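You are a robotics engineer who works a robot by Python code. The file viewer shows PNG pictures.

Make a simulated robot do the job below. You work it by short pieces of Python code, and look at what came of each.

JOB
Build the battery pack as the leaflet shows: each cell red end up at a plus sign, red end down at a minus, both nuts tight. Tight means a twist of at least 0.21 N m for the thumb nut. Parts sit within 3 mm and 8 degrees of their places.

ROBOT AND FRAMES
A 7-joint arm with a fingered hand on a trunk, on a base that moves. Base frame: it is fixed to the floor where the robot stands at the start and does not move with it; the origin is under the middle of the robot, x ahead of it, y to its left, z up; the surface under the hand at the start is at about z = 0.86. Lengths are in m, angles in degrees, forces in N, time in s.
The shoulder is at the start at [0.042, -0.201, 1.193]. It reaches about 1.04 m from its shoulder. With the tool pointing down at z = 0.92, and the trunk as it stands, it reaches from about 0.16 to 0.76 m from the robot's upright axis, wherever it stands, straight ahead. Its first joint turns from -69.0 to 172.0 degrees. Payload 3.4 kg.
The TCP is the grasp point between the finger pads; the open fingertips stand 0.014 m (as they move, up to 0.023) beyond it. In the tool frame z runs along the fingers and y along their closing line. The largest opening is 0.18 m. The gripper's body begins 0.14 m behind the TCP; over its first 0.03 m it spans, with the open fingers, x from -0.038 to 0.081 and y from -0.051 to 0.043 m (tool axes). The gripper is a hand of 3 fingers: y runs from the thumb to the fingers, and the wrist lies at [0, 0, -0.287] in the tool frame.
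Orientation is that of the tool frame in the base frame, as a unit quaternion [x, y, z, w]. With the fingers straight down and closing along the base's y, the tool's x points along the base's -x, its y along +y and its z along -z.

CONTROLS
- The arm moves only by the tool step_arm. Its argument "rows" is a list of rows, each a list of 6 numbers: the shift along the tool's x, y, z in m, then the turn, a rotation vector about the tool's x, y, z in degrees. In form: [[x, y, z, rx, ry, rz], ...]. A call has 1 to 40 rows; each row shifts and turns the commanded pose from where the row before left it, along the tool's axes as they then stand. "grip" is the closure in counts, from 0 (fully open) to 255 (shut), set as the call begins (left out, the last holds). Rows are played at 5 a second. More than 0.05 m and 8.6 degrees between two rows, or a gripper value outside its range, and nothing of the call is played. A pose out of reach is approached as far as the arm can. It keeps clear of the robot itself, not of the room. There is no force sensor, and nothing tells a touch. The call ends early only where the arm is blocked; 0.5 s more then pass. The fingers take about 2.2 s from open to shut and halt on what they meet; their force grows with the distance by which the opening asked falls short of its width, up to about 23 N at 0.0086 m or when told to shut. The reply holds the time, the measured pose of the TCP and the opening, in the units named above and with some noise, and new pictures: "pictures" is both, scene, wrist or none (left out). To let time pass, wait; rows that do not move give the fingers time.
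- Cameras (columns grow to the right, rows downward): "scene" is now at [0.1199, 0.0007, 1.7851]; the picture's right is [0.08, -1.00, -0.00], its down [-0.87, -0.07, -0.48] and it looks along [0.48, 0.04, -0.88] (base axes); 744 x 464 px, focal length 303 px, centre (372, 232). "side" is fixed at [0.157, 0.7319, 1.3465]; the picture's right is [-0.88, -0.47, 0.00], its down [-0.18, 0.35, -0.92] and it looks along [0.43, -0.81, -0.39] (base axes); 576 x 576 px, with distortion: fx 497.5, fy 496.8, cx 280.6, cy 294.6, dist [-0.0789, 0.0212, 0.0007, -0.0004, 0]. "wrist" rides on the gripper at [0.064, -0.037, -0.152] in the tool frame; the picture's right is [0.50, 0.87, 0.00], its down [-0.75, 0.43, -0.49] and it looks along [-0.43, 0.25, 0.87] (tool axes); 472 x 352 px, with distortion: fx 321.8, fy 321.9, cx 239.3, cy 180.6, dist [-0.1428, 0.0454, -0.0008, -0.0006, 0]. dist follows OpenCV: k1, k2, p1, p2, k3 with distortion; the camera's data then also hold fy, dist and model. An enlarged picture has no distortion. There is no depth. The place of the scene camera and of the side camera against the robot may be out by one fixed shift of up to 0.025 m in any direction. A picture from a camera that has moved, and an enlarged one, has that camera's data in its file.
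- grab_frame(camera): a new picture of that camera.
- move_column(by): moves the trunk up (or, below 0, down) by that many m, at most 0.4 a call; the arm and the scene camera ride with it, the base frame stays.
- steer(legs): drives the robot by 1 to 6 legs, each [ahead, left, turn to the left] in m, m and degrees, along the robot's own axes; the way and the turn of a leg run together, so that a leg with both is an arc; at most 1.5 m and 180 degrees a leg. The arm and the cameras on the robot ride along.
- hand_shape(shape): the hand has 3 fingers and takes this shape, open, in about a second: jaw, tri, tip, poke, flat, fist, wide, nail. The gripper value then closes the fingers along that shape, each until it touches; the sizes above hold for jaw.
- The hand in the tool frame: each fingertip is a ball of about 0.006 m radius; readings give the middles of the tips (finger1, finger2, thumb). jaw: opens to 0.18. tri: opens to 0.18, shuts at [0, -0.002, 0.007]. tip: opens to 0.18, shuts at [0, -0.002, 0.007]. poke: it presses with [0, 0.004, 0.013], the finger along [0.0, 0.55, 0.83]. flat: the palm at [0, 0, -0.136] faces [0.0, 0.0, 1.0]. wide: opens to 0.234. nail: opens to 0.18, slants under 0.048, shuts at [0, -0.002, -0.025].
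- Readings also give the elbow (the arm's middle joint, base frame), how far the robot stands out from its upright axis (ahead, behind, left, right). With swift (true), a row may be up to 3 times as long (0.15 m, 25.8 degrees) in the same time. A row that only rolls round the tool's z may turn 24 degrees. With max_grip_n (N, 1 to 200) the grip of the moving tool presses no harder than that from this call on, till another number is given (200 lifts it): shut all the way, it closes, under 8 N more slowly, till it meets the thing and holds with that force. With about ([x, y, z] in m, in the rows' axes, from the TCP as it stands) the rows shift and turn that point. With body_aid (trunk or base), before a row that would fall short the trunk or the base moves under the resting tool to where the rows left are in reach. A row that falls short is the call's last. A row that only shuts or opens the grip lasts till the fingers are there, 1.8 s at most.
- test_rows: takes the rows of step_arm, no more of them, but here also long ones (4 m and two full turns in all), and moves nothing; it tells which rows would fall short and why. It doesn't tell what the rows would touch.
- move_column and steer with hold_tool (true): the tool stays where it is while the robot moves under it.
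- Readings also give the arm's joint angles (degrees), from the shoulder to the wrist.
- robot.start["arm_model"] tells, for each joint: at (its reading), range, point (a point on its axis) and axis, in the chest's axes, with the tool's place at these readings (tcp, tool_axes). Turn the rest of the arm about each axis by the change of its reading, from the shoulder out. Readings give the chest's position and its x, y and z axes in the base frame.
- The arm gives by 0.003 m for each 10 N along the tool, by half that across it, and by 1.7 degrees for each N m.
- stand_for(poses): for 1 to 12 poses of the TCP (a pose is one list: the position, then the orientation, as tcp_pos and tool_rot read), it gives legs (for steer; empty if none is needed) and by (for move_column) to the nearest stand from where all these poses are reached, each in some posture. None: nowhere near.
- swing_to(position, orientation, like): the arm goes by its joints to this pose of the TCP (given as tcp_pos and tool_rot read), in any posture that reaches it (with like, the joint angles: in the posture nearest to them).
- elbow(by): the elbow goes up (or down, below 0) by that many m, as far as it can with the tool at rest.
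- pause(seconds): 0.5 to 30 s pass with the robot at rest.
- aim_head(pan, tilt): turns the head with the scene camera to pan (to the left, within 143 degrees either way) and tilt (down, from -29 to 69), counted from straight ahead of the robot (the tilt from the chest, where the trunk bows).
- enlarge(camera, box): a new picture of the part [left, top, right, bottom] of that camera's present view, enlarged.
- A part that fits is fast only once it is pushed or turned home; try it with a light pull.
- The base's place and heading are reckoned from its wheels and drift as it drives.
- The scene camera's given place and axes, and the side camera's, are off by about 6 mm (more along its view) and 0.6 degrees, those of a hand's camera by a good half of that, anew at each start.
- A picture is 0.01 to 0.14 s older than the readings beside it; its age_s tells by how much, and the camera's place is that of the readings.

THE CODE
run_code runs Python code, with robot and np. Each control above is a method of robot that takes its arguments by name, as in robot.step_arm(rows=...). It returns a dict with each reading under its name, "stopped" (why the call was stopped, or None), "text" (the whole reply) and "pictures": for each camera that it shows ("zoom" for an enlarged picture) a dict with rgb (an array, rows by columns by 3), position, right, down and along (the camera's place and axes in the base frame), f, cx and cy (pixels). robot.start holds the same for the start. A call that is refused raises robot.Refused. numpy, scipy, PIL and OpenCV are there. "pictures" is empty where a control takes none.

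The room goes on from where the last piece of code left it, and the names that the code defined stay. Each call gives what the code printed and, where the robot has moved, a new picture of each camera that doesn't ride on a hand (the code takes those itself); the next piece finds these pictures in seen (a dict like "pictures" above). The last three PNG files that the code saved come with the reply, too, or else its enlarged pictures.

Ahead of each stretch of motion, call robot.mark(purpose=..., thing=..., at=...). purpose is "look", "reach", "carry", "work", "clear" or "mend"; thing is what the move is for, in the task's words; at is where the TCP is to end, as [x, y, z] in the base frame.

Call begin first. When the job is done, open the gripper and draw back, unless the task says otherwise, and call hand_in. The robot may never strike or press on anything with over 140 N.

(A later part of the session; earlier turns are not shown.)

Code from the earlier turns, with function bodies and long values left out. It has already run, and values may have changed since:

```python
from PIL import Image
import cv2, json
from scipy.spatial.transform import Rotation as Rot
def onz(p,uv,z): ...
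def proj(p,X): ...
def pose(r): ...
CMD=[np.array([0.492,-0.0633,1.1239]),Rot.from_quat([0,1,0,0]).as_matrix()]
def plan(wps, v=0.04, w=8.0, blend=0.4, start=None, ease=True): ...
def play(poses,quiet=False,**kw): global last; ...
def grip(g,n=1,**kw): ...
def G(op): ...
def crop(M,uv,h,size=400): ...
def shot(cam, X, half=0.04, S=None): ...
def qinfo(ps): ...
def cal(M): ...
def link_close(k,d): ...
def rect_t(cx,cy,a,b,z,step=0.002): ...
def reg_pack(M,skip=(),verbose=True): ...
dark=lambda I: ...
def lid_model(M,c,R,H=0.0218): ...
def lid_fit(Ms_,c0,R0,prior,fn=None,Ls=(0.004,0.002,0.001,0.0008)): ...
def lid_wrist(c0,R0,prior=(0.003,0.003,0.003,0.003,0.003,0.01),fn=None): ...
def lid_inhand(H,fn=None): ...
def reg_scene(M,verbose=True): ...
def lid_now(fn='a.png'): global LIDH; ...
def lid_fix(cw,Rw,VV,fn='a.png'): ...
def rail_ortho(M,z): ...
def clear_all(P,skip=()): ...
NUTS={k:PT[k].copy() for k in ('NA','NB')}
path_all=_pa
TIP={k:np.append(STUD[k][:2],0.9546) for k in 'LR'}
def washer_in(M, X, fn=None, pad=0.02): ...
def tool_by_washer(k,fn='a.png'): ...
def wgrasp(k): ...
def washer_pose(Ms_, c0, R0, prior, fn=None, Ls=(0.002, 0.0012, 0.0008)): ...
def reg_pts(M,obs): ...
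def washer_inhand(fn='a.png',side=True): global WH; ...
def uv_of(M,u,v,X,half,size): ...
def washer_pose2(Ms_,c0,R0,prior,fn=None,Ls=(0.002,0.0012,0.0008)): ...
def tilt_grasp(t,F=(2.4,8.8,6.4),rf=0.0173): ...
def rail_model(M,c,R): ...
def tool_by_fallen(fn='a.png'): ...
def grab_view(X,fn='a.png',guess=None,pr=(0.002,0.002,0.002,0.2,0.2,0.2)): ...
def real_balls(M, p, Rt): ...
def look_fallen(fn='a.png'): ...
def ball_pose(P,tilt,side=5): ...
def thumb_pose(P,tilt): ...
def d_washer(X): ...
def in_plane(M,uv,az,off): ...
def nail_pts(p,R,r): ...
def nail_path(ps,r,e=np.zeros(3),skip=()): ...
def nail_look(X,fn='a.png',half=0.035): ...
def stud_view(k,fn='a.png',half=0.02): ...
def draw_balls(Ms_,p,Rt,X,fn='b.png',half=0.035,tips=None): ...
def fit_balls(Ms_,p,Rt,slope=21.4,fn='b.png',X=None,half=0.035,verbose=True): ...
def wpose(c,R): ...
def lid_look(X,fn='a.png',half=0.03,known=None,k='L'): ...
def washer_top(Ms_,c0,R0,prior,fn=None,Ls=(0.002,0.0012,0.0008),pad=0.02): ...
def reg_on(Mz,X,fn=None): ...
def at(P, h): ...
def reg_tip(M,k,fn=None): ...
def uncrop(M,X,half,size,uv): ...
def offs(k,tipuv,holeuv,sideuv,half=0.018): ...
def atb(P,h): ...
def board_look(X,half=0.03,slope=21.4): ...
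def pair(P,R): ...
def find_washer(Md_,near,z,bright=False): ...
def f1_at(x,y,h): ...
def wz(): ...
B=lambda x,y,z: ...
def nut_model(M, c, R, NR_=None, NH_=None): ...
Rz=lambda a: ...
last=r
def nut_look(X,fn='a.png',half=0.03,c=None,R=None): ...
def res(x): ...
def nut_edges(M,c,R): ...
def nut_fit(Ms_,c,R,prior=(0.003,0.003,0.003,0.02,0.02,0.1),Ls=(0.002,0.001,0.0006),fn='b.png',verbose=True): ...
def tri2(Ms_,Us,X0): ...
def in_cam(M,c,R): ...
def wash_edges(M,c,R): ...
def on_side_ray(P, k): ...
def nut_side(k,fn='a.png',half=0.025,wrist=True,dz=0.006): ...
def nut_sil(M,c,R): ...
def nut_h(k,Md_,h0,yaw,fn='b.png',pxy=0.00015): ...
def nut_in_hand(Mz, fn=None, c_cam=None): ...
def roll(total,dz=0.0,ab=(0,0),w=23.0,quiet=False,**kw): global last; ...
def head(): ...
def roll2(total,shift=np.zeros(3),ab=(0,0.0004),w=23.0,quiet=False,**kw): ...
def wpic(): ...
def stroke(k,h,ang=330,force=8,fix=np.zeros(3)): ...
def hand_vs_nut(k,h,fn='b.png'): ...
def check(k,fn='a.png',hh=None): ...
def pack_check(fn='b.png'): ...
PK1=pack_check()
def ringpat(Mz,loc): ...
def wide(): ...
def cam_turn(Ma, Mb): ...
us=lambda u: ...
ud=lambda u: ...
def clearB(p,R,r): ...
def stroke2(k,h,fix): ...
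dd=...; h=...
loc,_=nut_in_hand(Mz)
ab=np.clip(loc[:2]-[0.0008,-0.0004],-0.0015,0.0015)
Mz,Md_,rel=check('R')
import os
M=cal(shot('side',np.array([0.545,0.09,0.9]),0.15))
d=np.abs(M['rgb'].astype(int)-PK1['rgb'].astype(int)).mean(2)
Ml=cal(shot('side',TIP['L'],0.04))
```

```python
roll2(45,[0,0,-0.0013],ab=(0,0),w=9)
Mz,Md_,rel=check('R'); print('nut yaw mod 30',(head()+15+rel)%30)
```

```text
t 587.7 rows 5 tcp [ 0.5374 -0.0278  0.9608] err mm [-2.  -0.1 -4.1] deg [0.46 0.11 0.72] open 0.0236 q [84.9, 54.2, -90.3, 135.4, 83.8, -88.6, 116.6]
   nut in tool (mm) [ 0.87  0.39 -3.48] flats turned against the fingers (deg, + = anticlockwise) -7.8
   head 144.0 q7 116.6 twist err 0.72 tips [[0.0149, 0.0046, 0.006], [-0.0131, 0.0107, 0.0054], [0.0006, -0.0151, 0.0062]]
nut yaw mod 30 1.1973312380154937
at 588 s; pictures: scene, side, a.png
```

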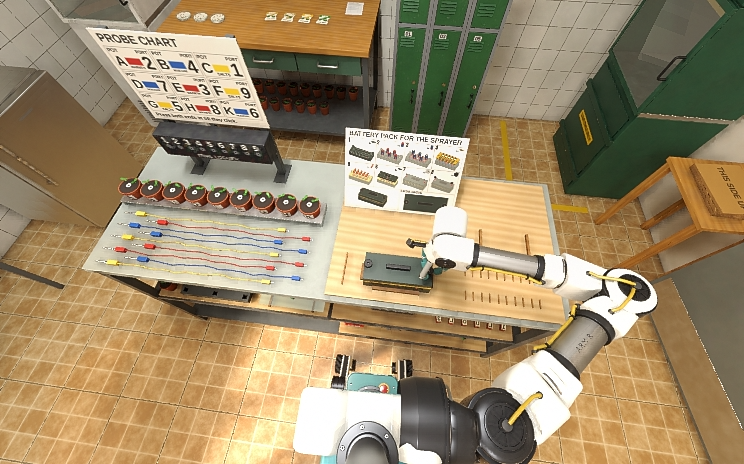

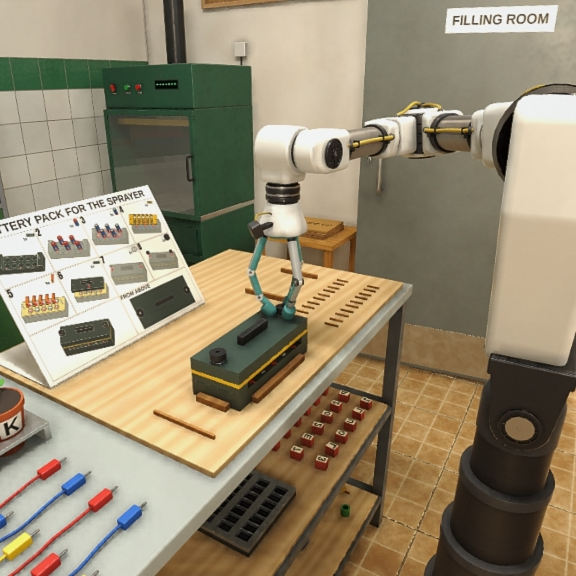

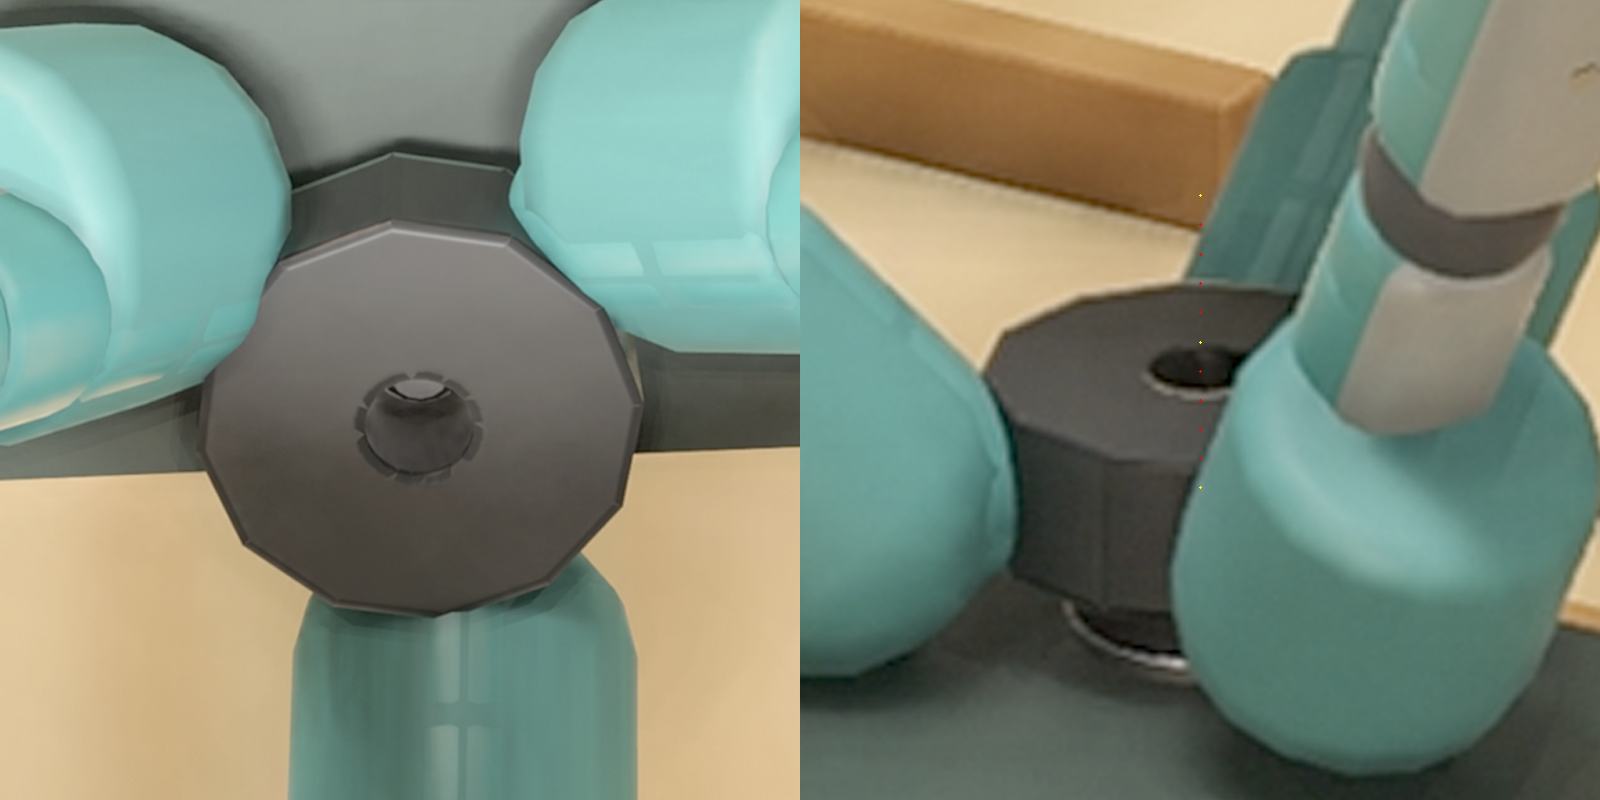

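```python
roll2(16,ab=(0.0005,0.0003),w=5.4)
Mz,Md_,rel=check('R'); print('nut yaw mod 30',(head()+15+rel)%30)
```

```text
t 588.8 rows 3 tcp [ 0.5379 -0.0278  0.9606] err mm [-1.5 -0.2 -4.3] deg [0.5  0.29 0.84] open 0.0239 q [84.1, 54.2, -89.5, 135.2, 83.8, -89.0, 132.1]
   nut in tool (mm) [ 0.46  0.15 -3.48] flats turned against the fingers (deg, + = anticlockwise) -7.6
   head 128.0 q7 132.1 twist err 0.84 tips [[0.0149, 0.0046, 0.006], [-0.0131, 0.0107, 0.0054], [0.0, -0.0164, 0.0066]]
nut yaw mod 30 15.339188928964944
at 589 s; pictures: scene, side, a.png
```

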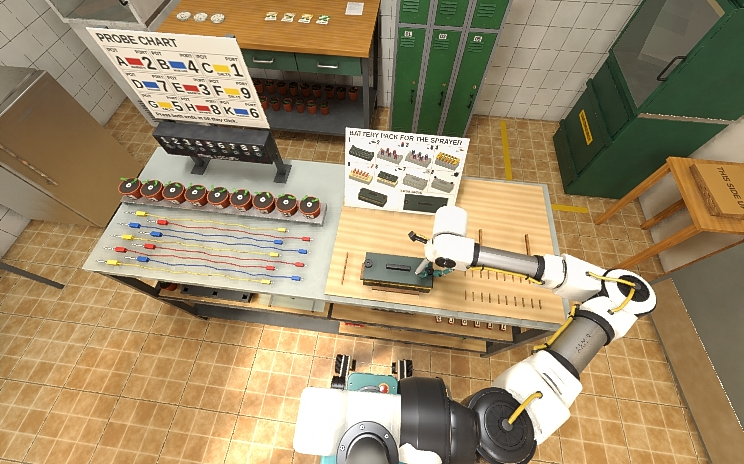

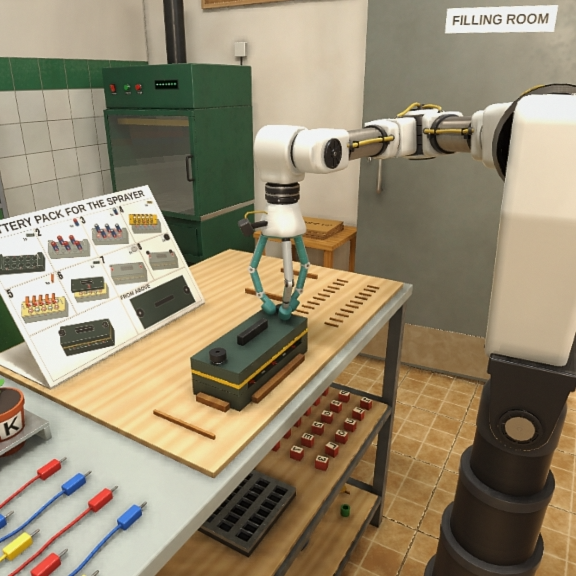

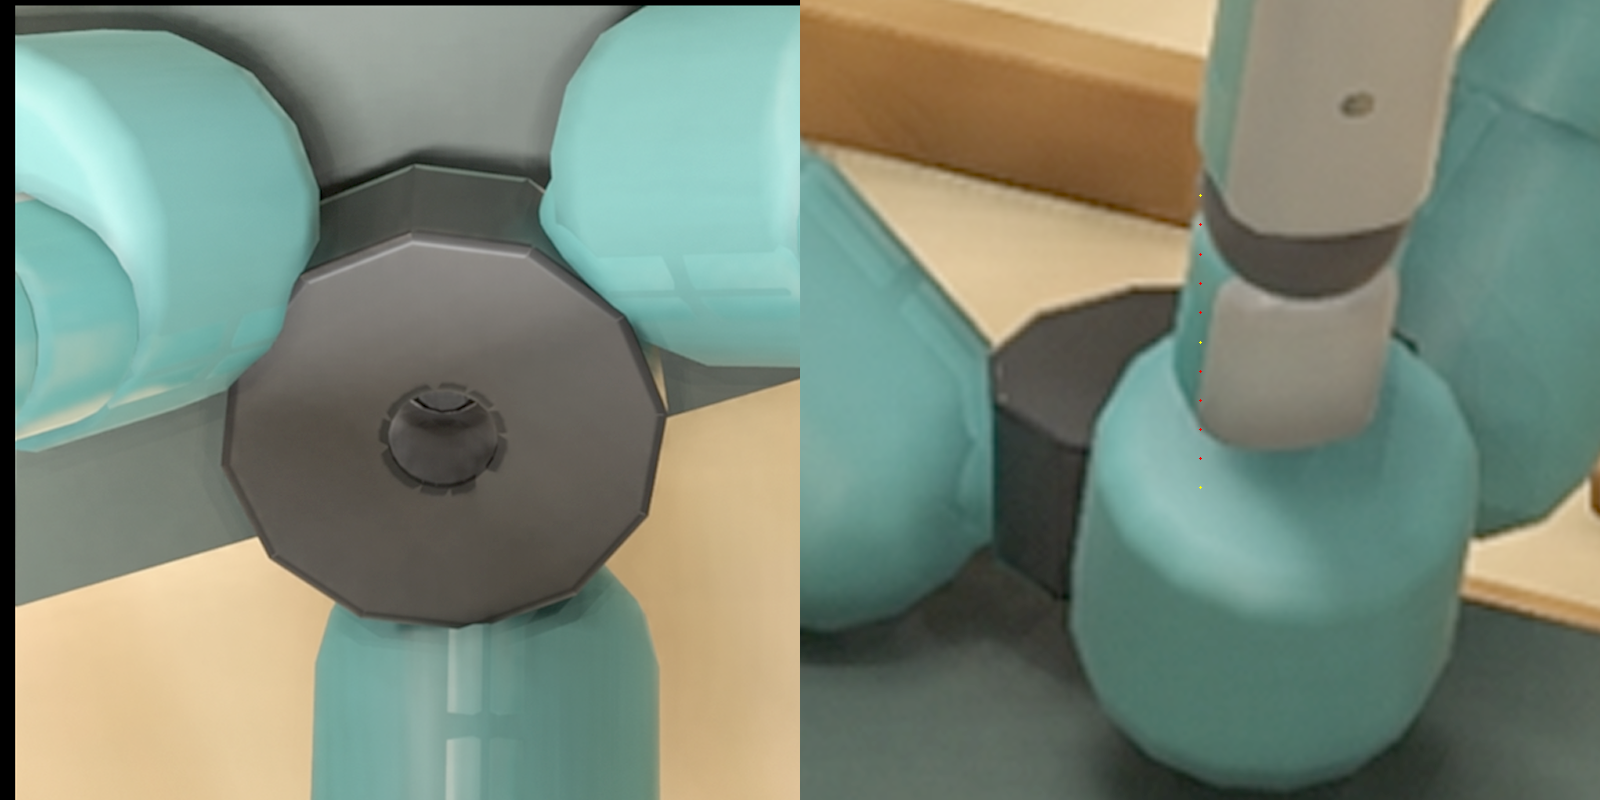

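```python
roll2(12,ab=(0.0005,0.0003),w=4)
Mz,Md_,rel=check('R'); print('nut yaw mod 30',(head()+15+rel)%30)
```

```text
t 589.8 rows 3 tcp [ 0.539  -0.0277  0.9618] err mm [-0.4 -0.3 -3.1] deg [0.53 0.24 0.87] open 0.0235 q [83.5, 54.0, -88.8, 135.0, 83.7, -89.4, 144.0]
   nut in tool (mm) [ 0.2  -0.14 -3.48] flats turned against the fingers (deg, + = anticlockwise) -5.4
   head 116.0 q7 144.0 twist err 0.87 tips [[0.0149, 0.0046, 0.006], [-0.0131, 0.0107, 0.0054], [0.0, -0.0164, 0.0066]]
nut yaw mod 30 5.515817527695134
at 590 s; pictures: scene, side, a.png
```

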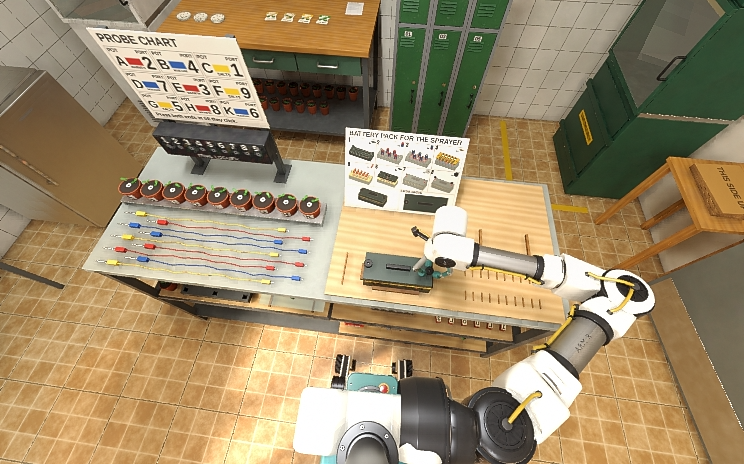

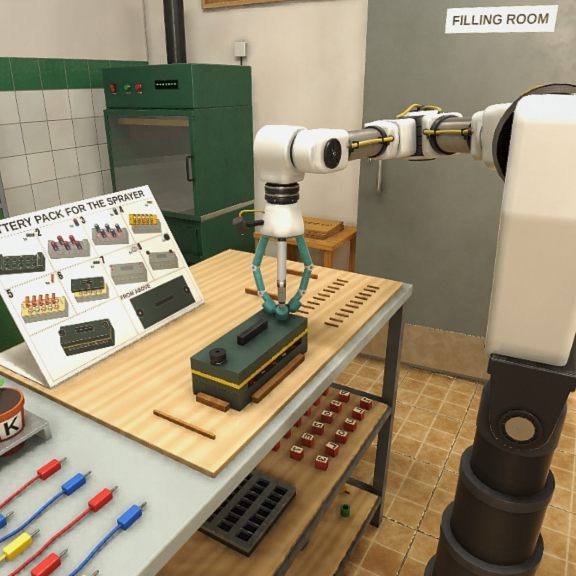

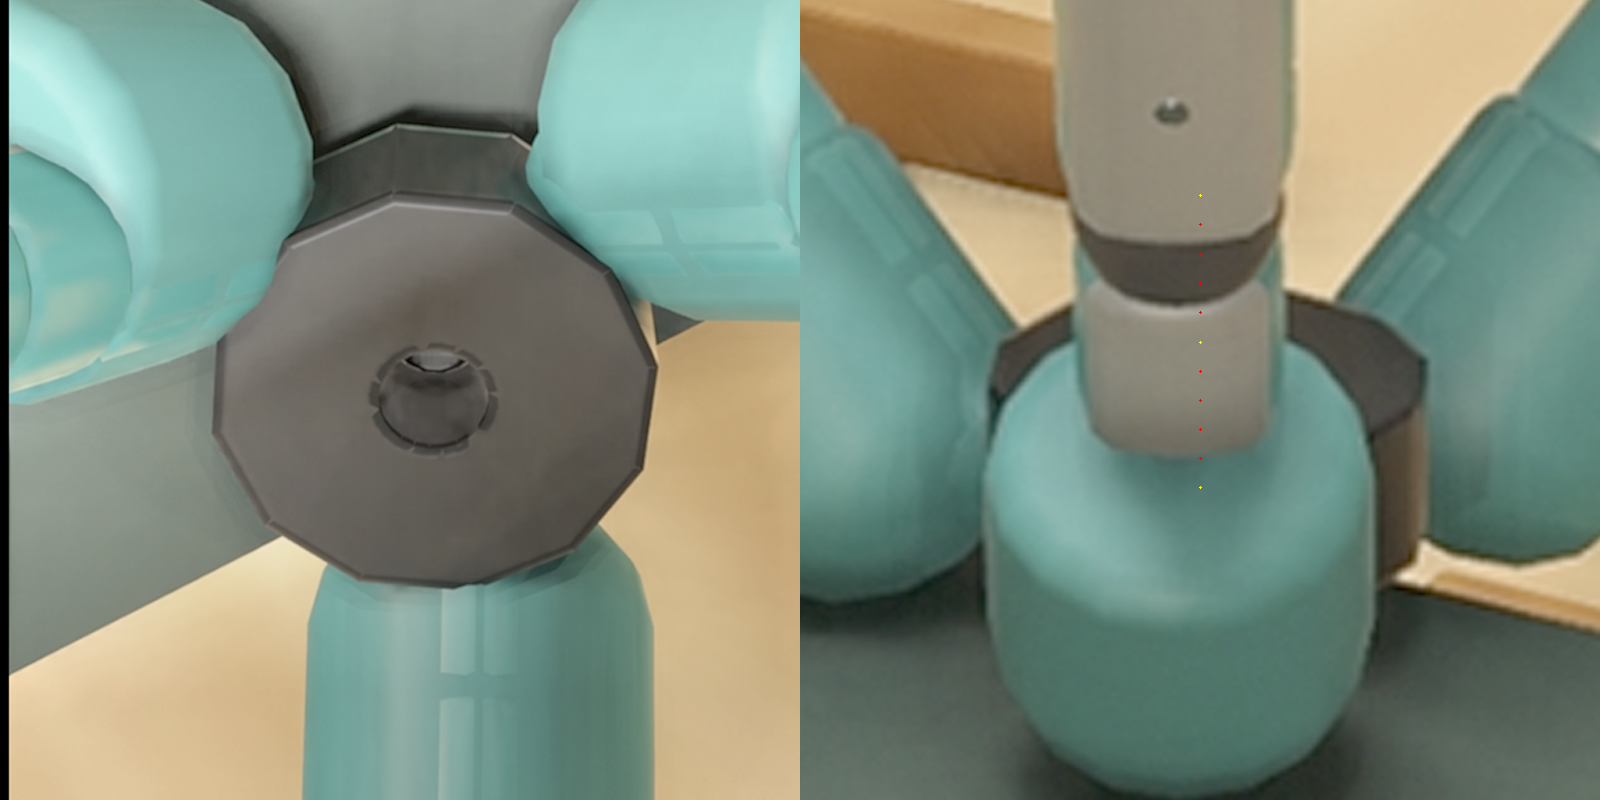

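```python
roll2(14,ab=(0.0003,0.0),w=4.7)
Mz,Md_,rel=check('R','b.png'); print('nut yaw mod 30',(head()+15+rel)%30); Wa=wide()
tw=np.degrees(Rot.from_matrix(pose(last)[1]@CMD[1].T).as_rotvec())[2]
if tw>0.9:
    robot.mark(purpose='clear',thing='thumb nut',at=(CMD[0]+[0,0,0.04]).tolist())
    grip(G(0.046),1)
    Wb=wide(); Mz,Md_,rel=check('R'); print(cam_turn(Wa,Wb),'nut yaw mod 30',(head()+15+rel)%30)
```

```text
t 590.9 rows 3 tcp [ 0.5372 -0.0278  0.96  ] err mm [-2.2 -0.4 -4.9] deg [0.43 0.28 1.02] open 0.0234 q [83.6, 54.0, -89.2, 135.1, 83.5, -89.2, 157.9]
   nut in tool (mm) [ 0.59  0.28 -3.49] flats turned against the fingers (deg, + = anticlockwise) 2.9
   head 102.0 q7 157.9 twist err 1.02 tips [[0.016, 0.0018, 0.0065], [-0.0113, 0.0124, 0.0062], [0.0, -0.0164, 0.0066]]
nut yaw mod 30 29.854525417631535
t 592.9 rows 1 tcp [ 0.5376 -0.0287  0.9612] err mm [-1.8 -1.3 -3.7] deg [0.43 0.28 0.11] open 0.0461 q [83.6, 54.0, -89.1, 135.1, 83.5, -89.3, 158.9]
   nut in tool (mm) [ 1.47 -0.47 -3.49] flats turned against the fingers (deg, + = anticlockwise) 5.5
   head 102.0 q7 158.9 twist err 0.11 tips [[0.0249, 0.0152, 0.0071], [-0.0252, 0.0143, 0.0072], [-0.0004, -0.0285, 0.0063]]
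(np.float64(-0.9836413167565169), array([-0.4724,  0.2912]), 105, 284) nut yaw mod 30 2.431386132529667
at 593 s; pictures: scene, side, b.png, a.png
```

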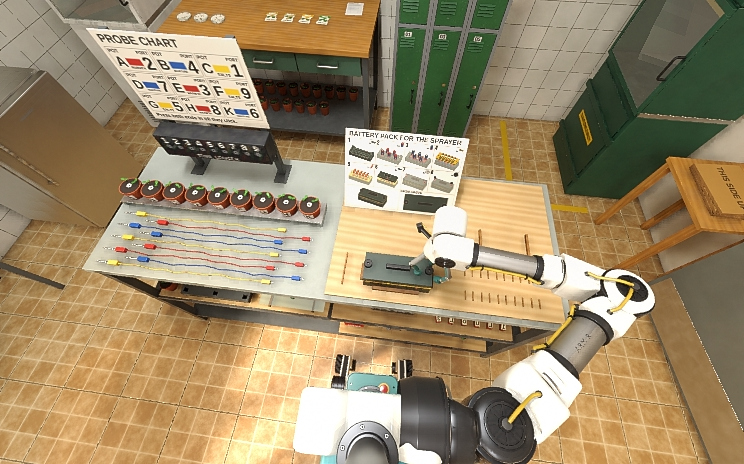

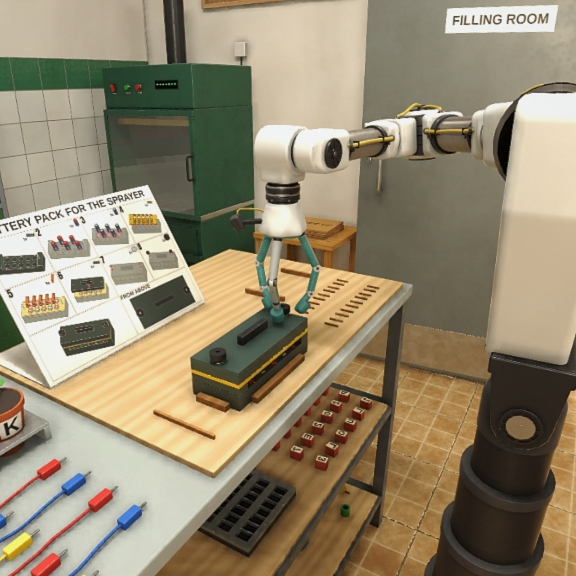

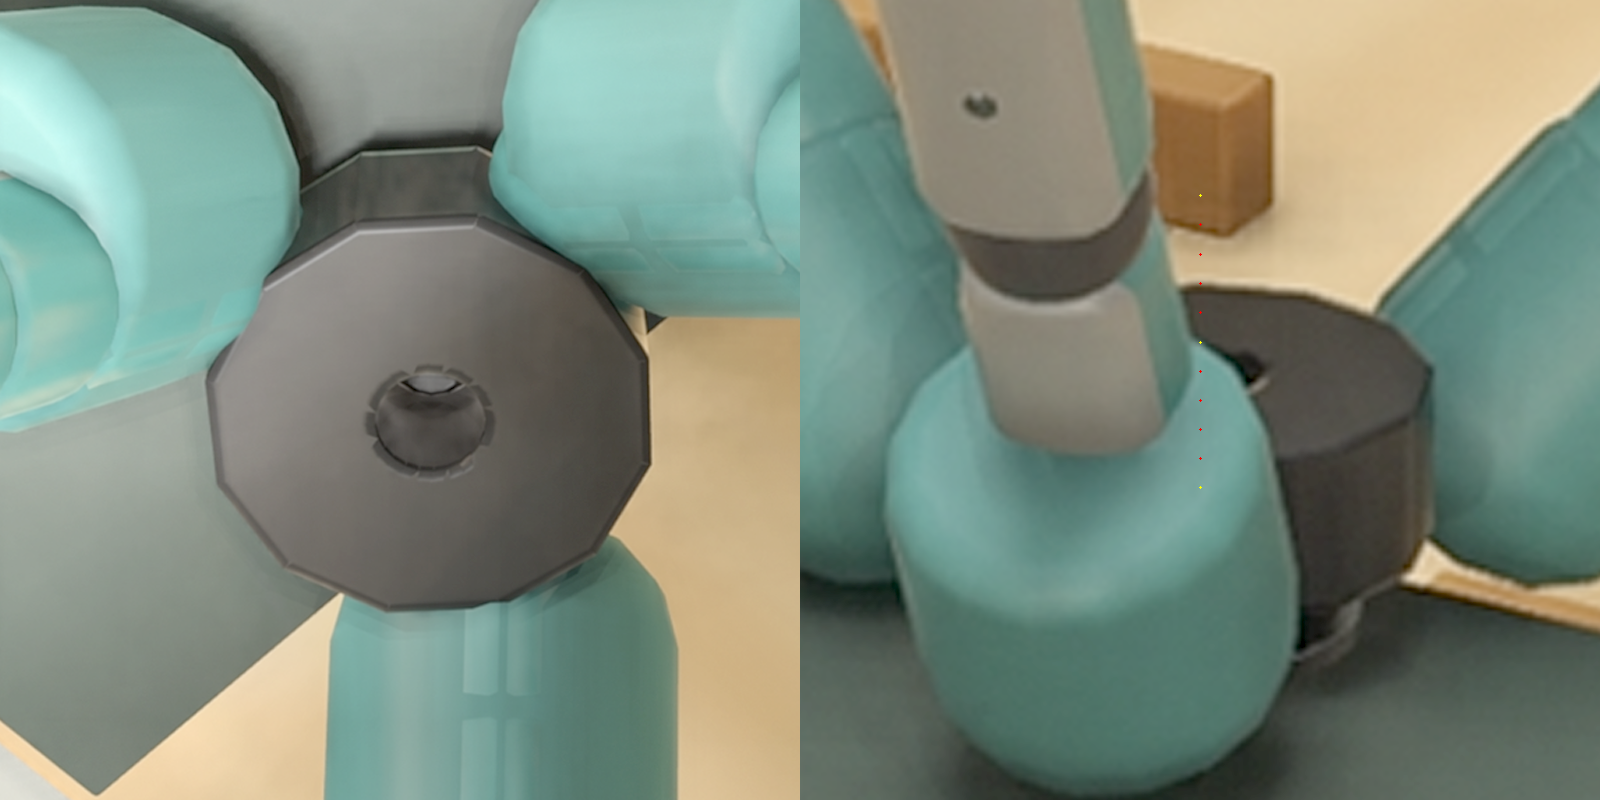

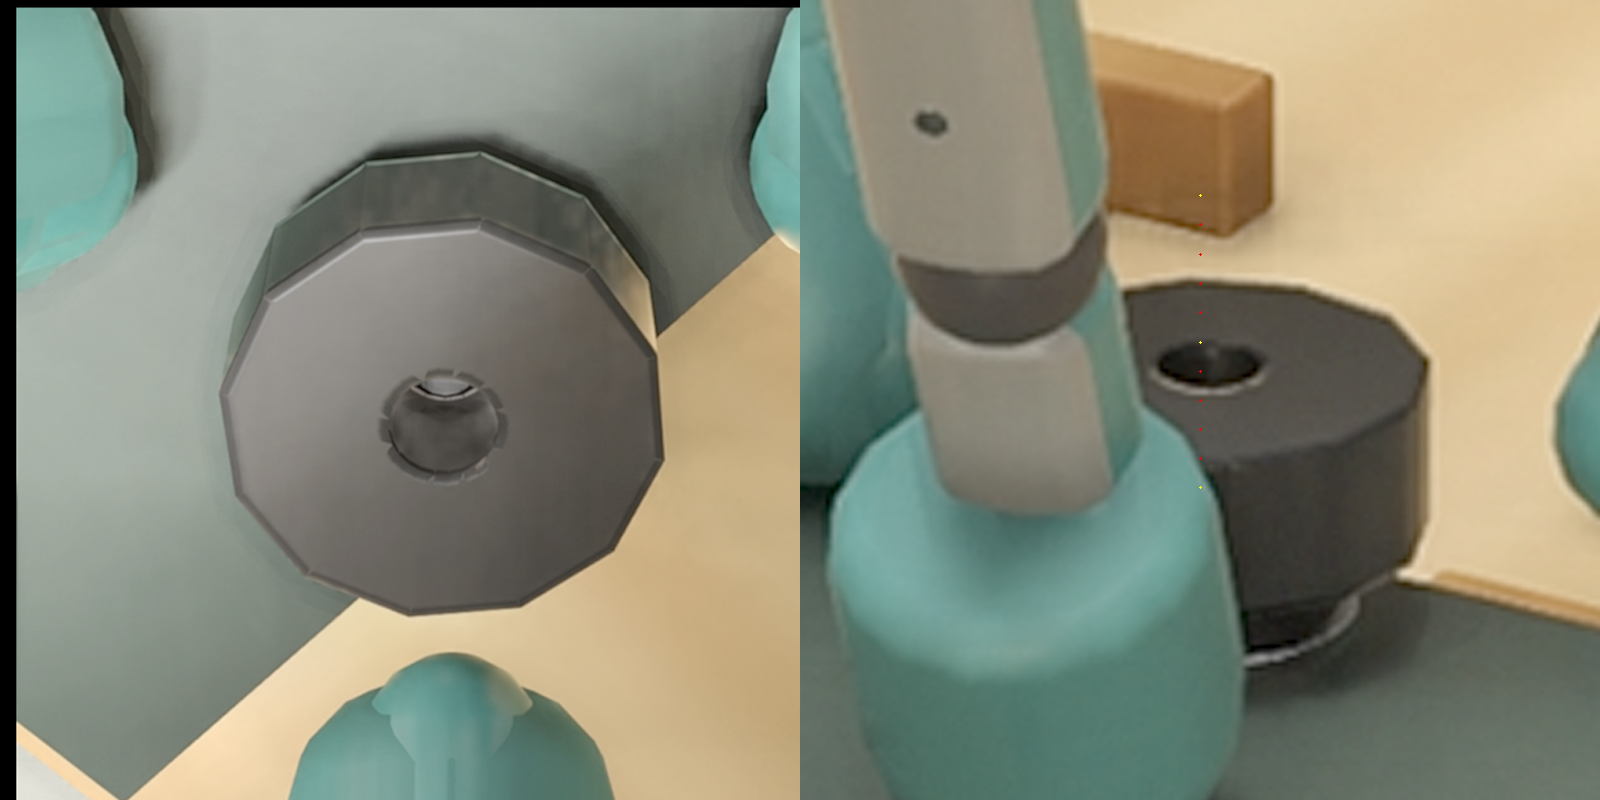

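```python
NUTS['NR']=TIP['R']+[0,0,0.008]
pe=np.array([0.50,-0.14,1.10])
ps=plan([(CMD[0]+[0,0,0.07],CMD[1],0.02),(pe,CMD[1])],v=0.03,blend=0.45)
print(qinfo(ps),path_all(ps,np.minimum(0.096,0.029+0.009*np.arange(1,len(ps)+1))))
robot.mark(purpose='clear',thing='battery pack',at=pe.tolist())
play(ps,grip=0)
M=cal(shot('side',np.array([0.545,0.08,0.91]),0.15)); Image.fromarray(M['rgb']).resize((1152,1152),Image.BICUBIC).save('a.png')
M=cal(shot('scene',np.array([0.545,0.07,0.92]),0.12)); Image.fromarray(M['rgb']).resize((1488,928),Image.BICUBIC).save('b.png')
ims=[]
for k in 'LR':
    Mk=cal(shot('side',TIP[k],0.04)); nut_h(k,Mk,0.0082,22 if k=='L' else 2,fn=None,pxy=0.0006); im=crop(Mk,proj(Mk,TIP[k])[0],0.022*Mk['f']/np.linalg.norm(TIP[k]-Mk['position']),700)[0]; ims.append((255*(im/255.)**0.6).astype(np.uint8))
Image.fromarray(np.hstack(ims)).save('c.png')
```

```text
{'rows': 9, 'elbow': np.float64(138.0), 'q6': np.float64(-100.0), 'q7': np.float64(145.0), 'ikerr': np.float64(0.0)} {'pack': 10.9, 'handle': 15.9, 'nutNR': 17.2}
t 595.2 rows 9 tcp [ 0.4998 -0.143   1.0959] err mm [-0.2 -3.  -4.1] deg [0.44 0.16 0.11] open 0.1796 q [95.3, 71.9, -75.4, 138.6, 105.4, -101.1, 146.2]
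   nut top - tip [-0.65 -0.52  8.78] tilt, yaw mod 30 [0.5 0.3] 21.7
   nut top - tip [-0.4  -0.25  8.59] tilt, yaw mod 30 [0.4 0.3] 2.5
at 595 s; pictures: scene, side, a.png, b.png, c.png
```

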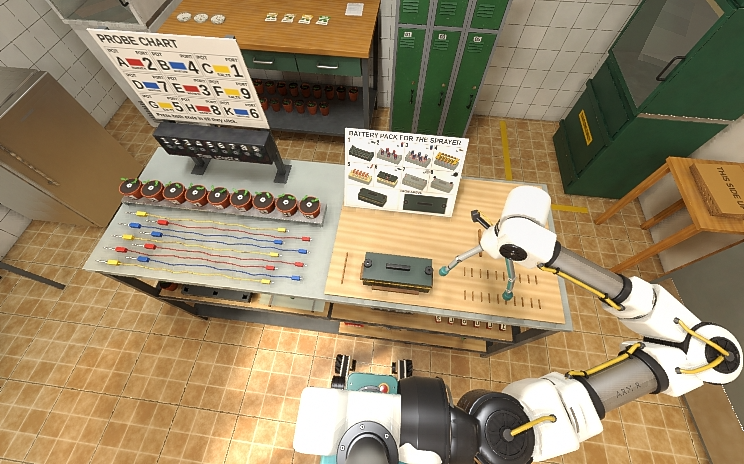

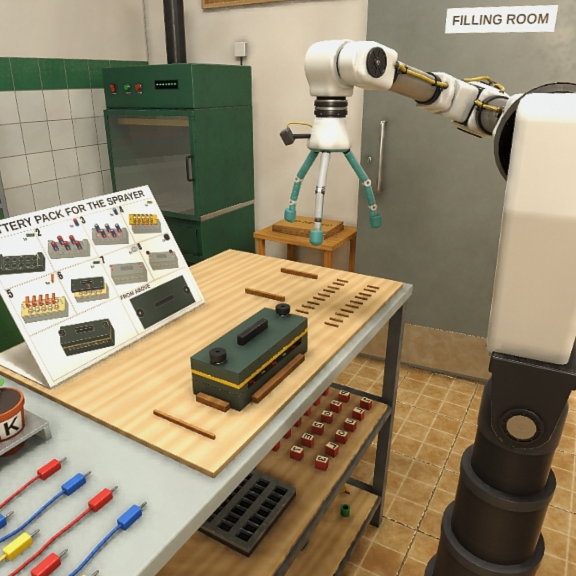

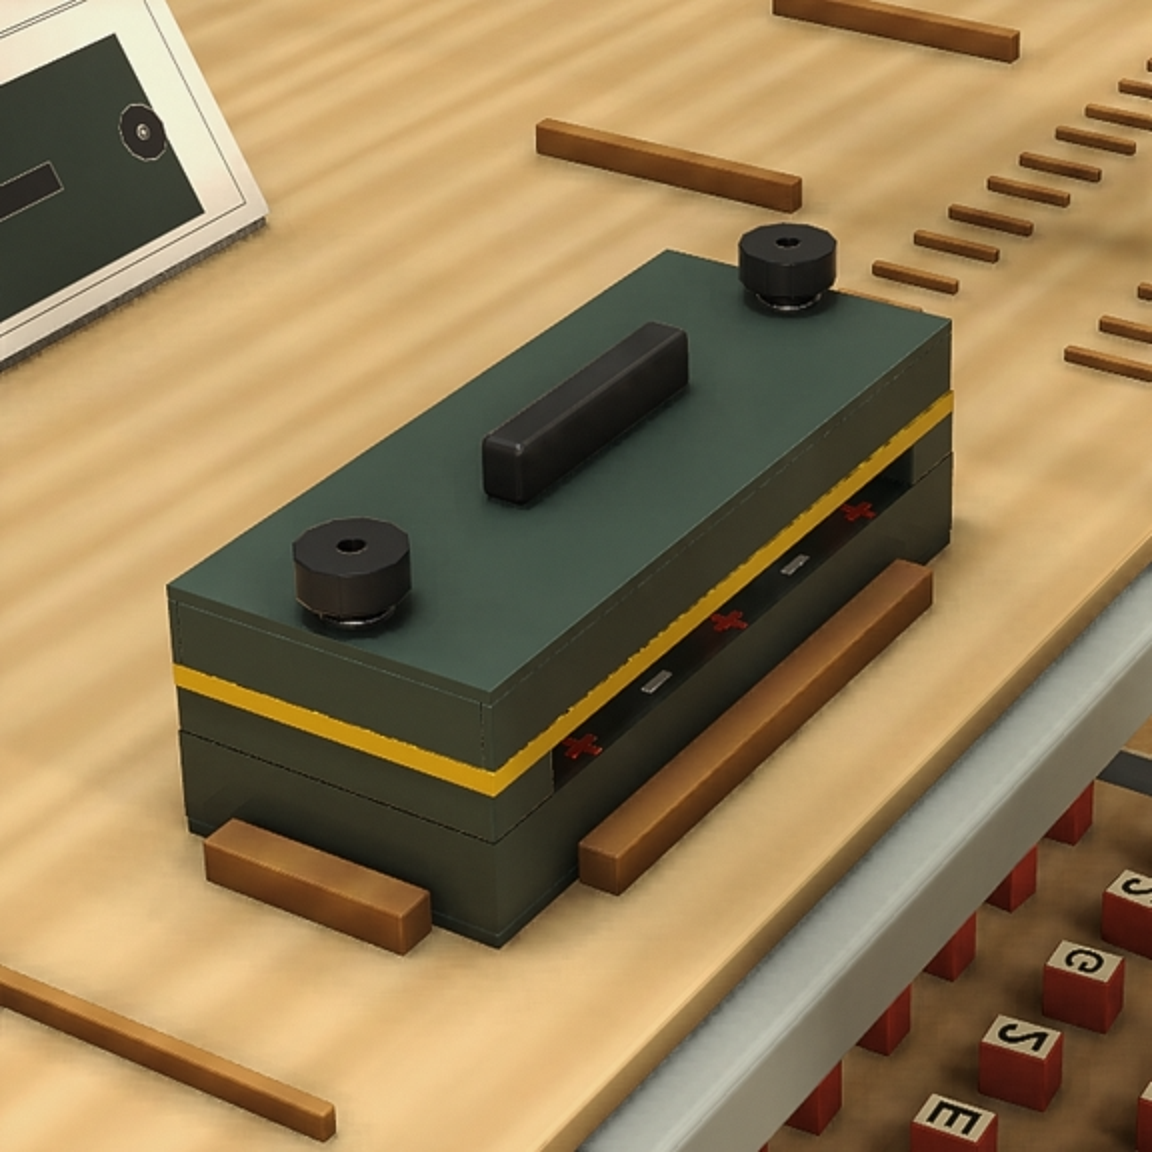

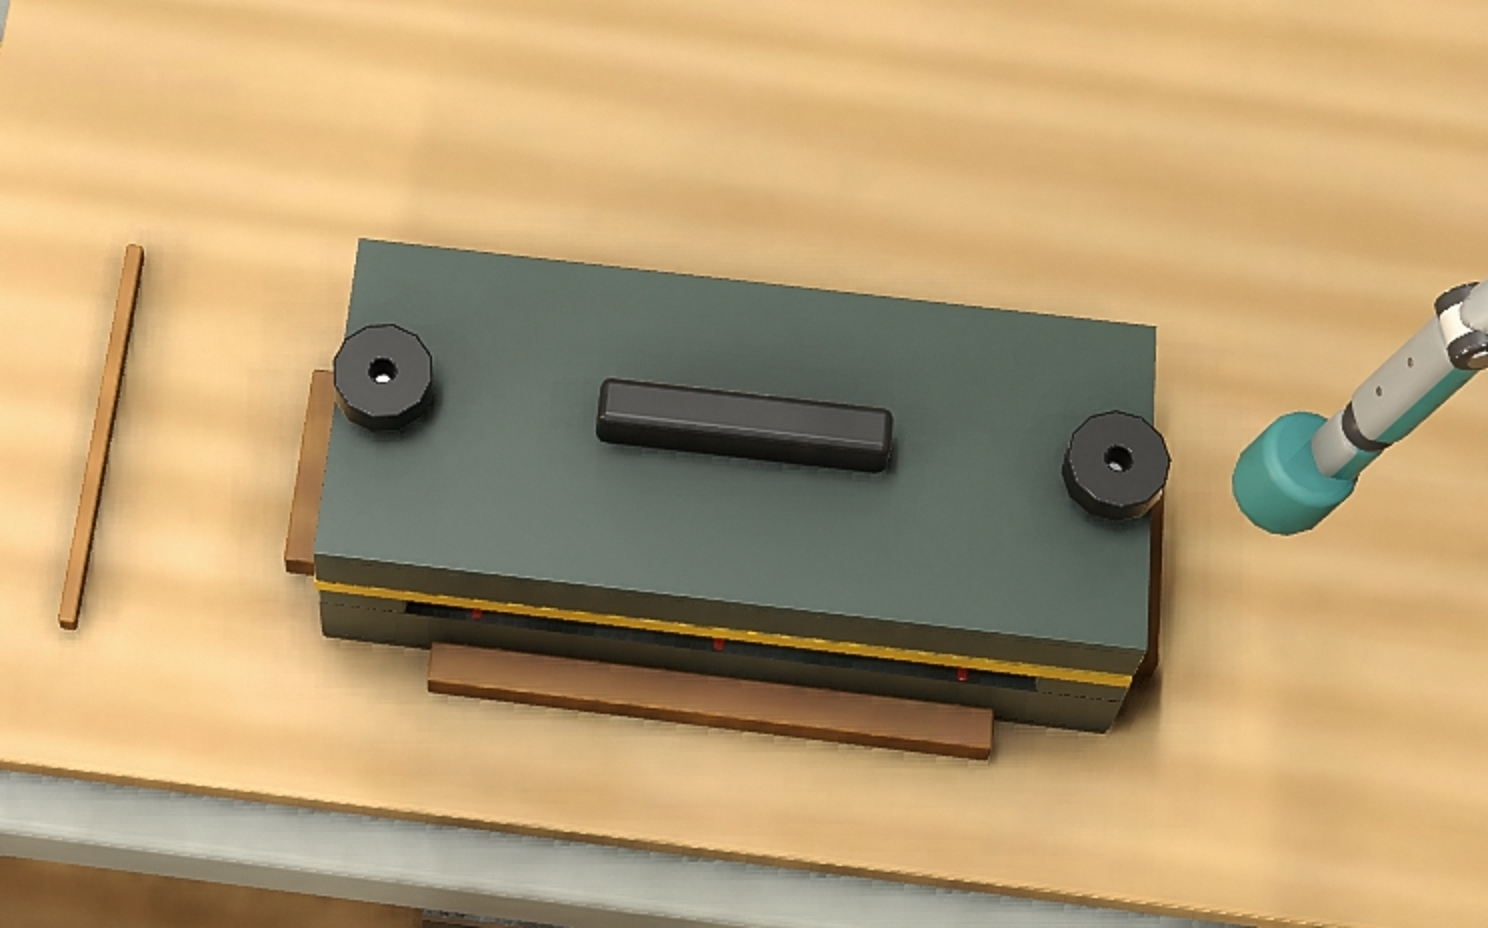

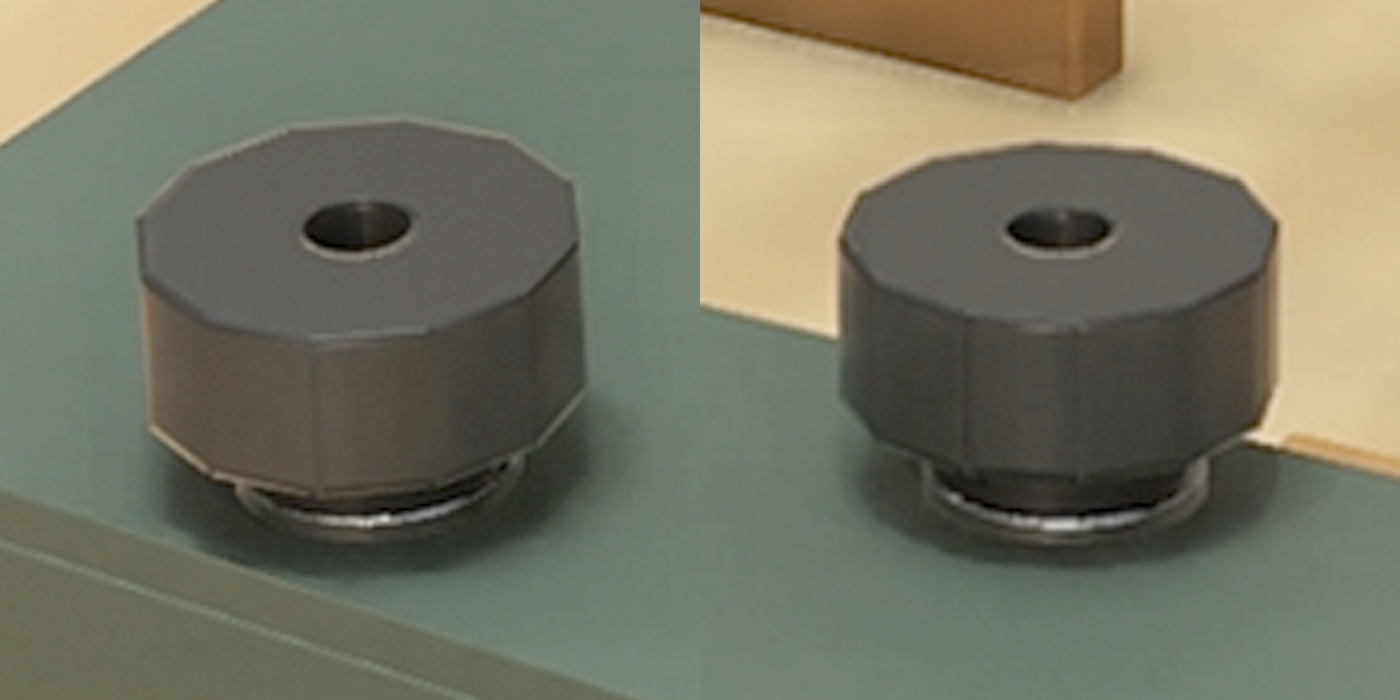

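```python
M=cal(shot('side',np.array([0.545,0.09,0.9]),0.15)); s=M['rgb'].shape[1]/1152
ga,gb=[cv2.cvtColor(m['rgb'],cv2.COLOR_RGB2GRAY) for m in (PK1,M)]
feat={'holder foot, near corner':(520,897,0.8733),'plate, near corner':(516,735,0.92),'lid, near corner':(512,645,0.945),'plus sign':(602,696,0.905),'far plus sign':(877,461,0.905),'plate, far corner':(968,350,0.92),'stop (fixed)':(638,815,0.885)}
P=np.array([[v[0]*s,v[1]*s] for v in feat.values()],np.float32)[:,None]
q,st,_=cv2.calcOpticalFlowPyrLK(ga,gb,P,None,winSize=(17,17),maxLevel=2)
for (k,v),a,b in zip(feat.items(),P[:,0],q[:,0]): print(k,'moved, if on the level (mm)',np.round((onz(M,b,v[2])-onz(PK1,a,v[2]))[:2]*1000,1))
Ms=cal(shot('scene',np.array([0.545,0.07,0.92]),0.12))
im,A,_=crop(Ms,proj(Ms,np.array([0.545,0.073,0.93]))[0],0.14*Ms['f']/0.93,1200); Image.fromarray(im).save('a.png')
```

```text
holder foot, near corner moved, if on the level (mm) [ 0.7 -0.4]
plate, near corner moved, if on the level (mm) [ 0.6 -0.7]
lid, near corner moved, if on the level (mm) [ 0.7 -0.5]
plus sign moved, if on the level (mm) [ 0.5 -0.3]
far plus sign moved, if on the level (mm) [-0.6 -0.3]
plate, far corner moved, if on the level (mm) [-0.7 -0.6]
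stop (fixed) moved, if on the level (mm) [-0.1  0.2]
at 595 s; pictures: a.png
```

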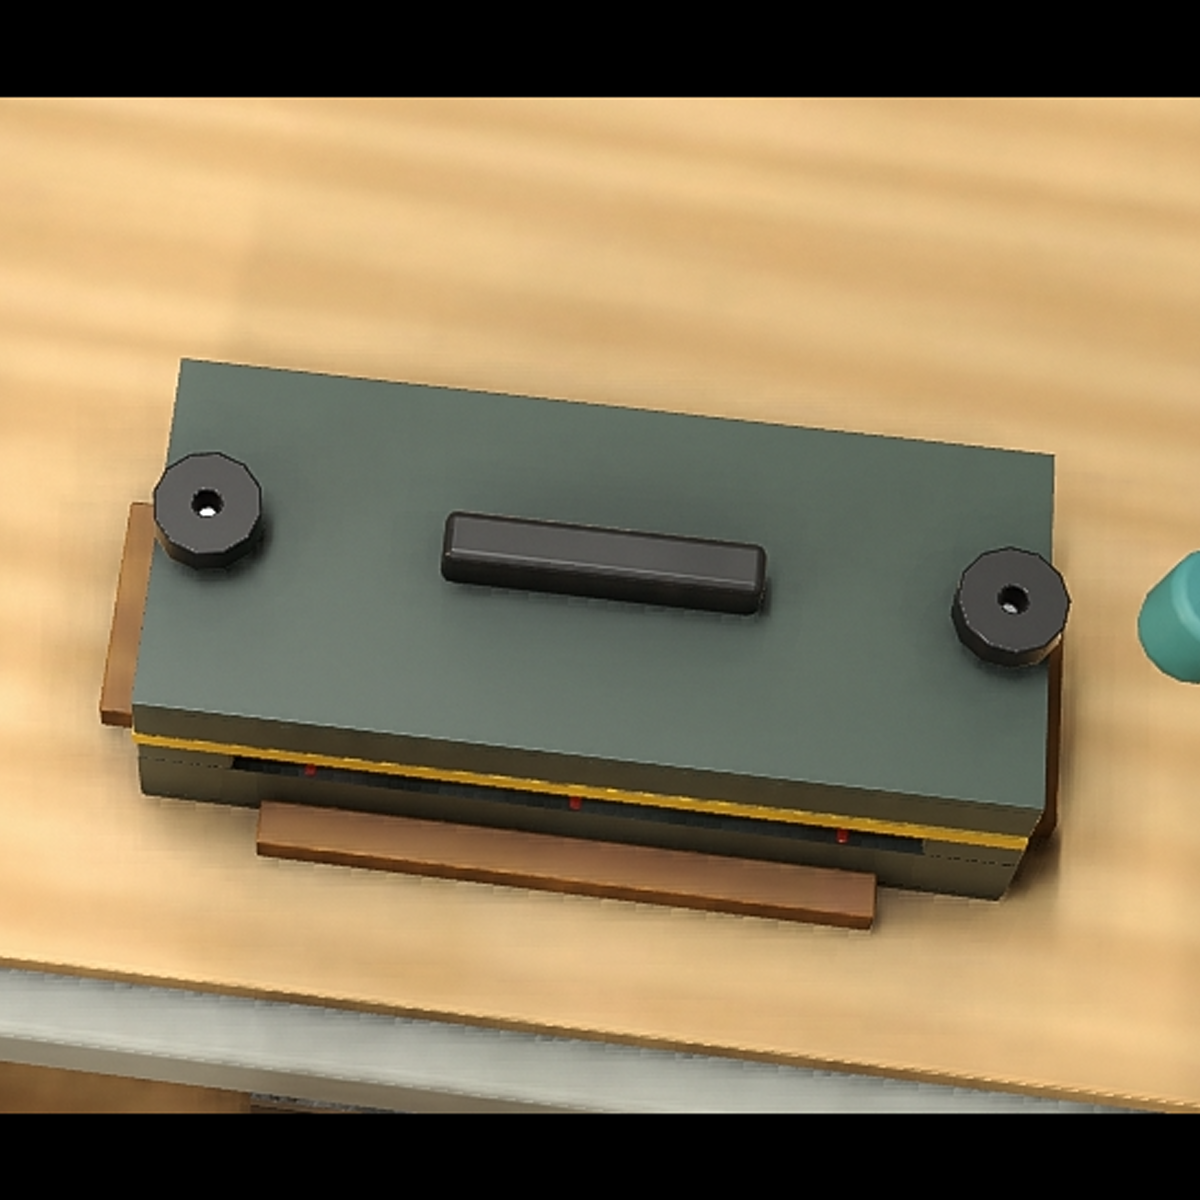

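Request:
hand_in()

```text
Handed in.
```

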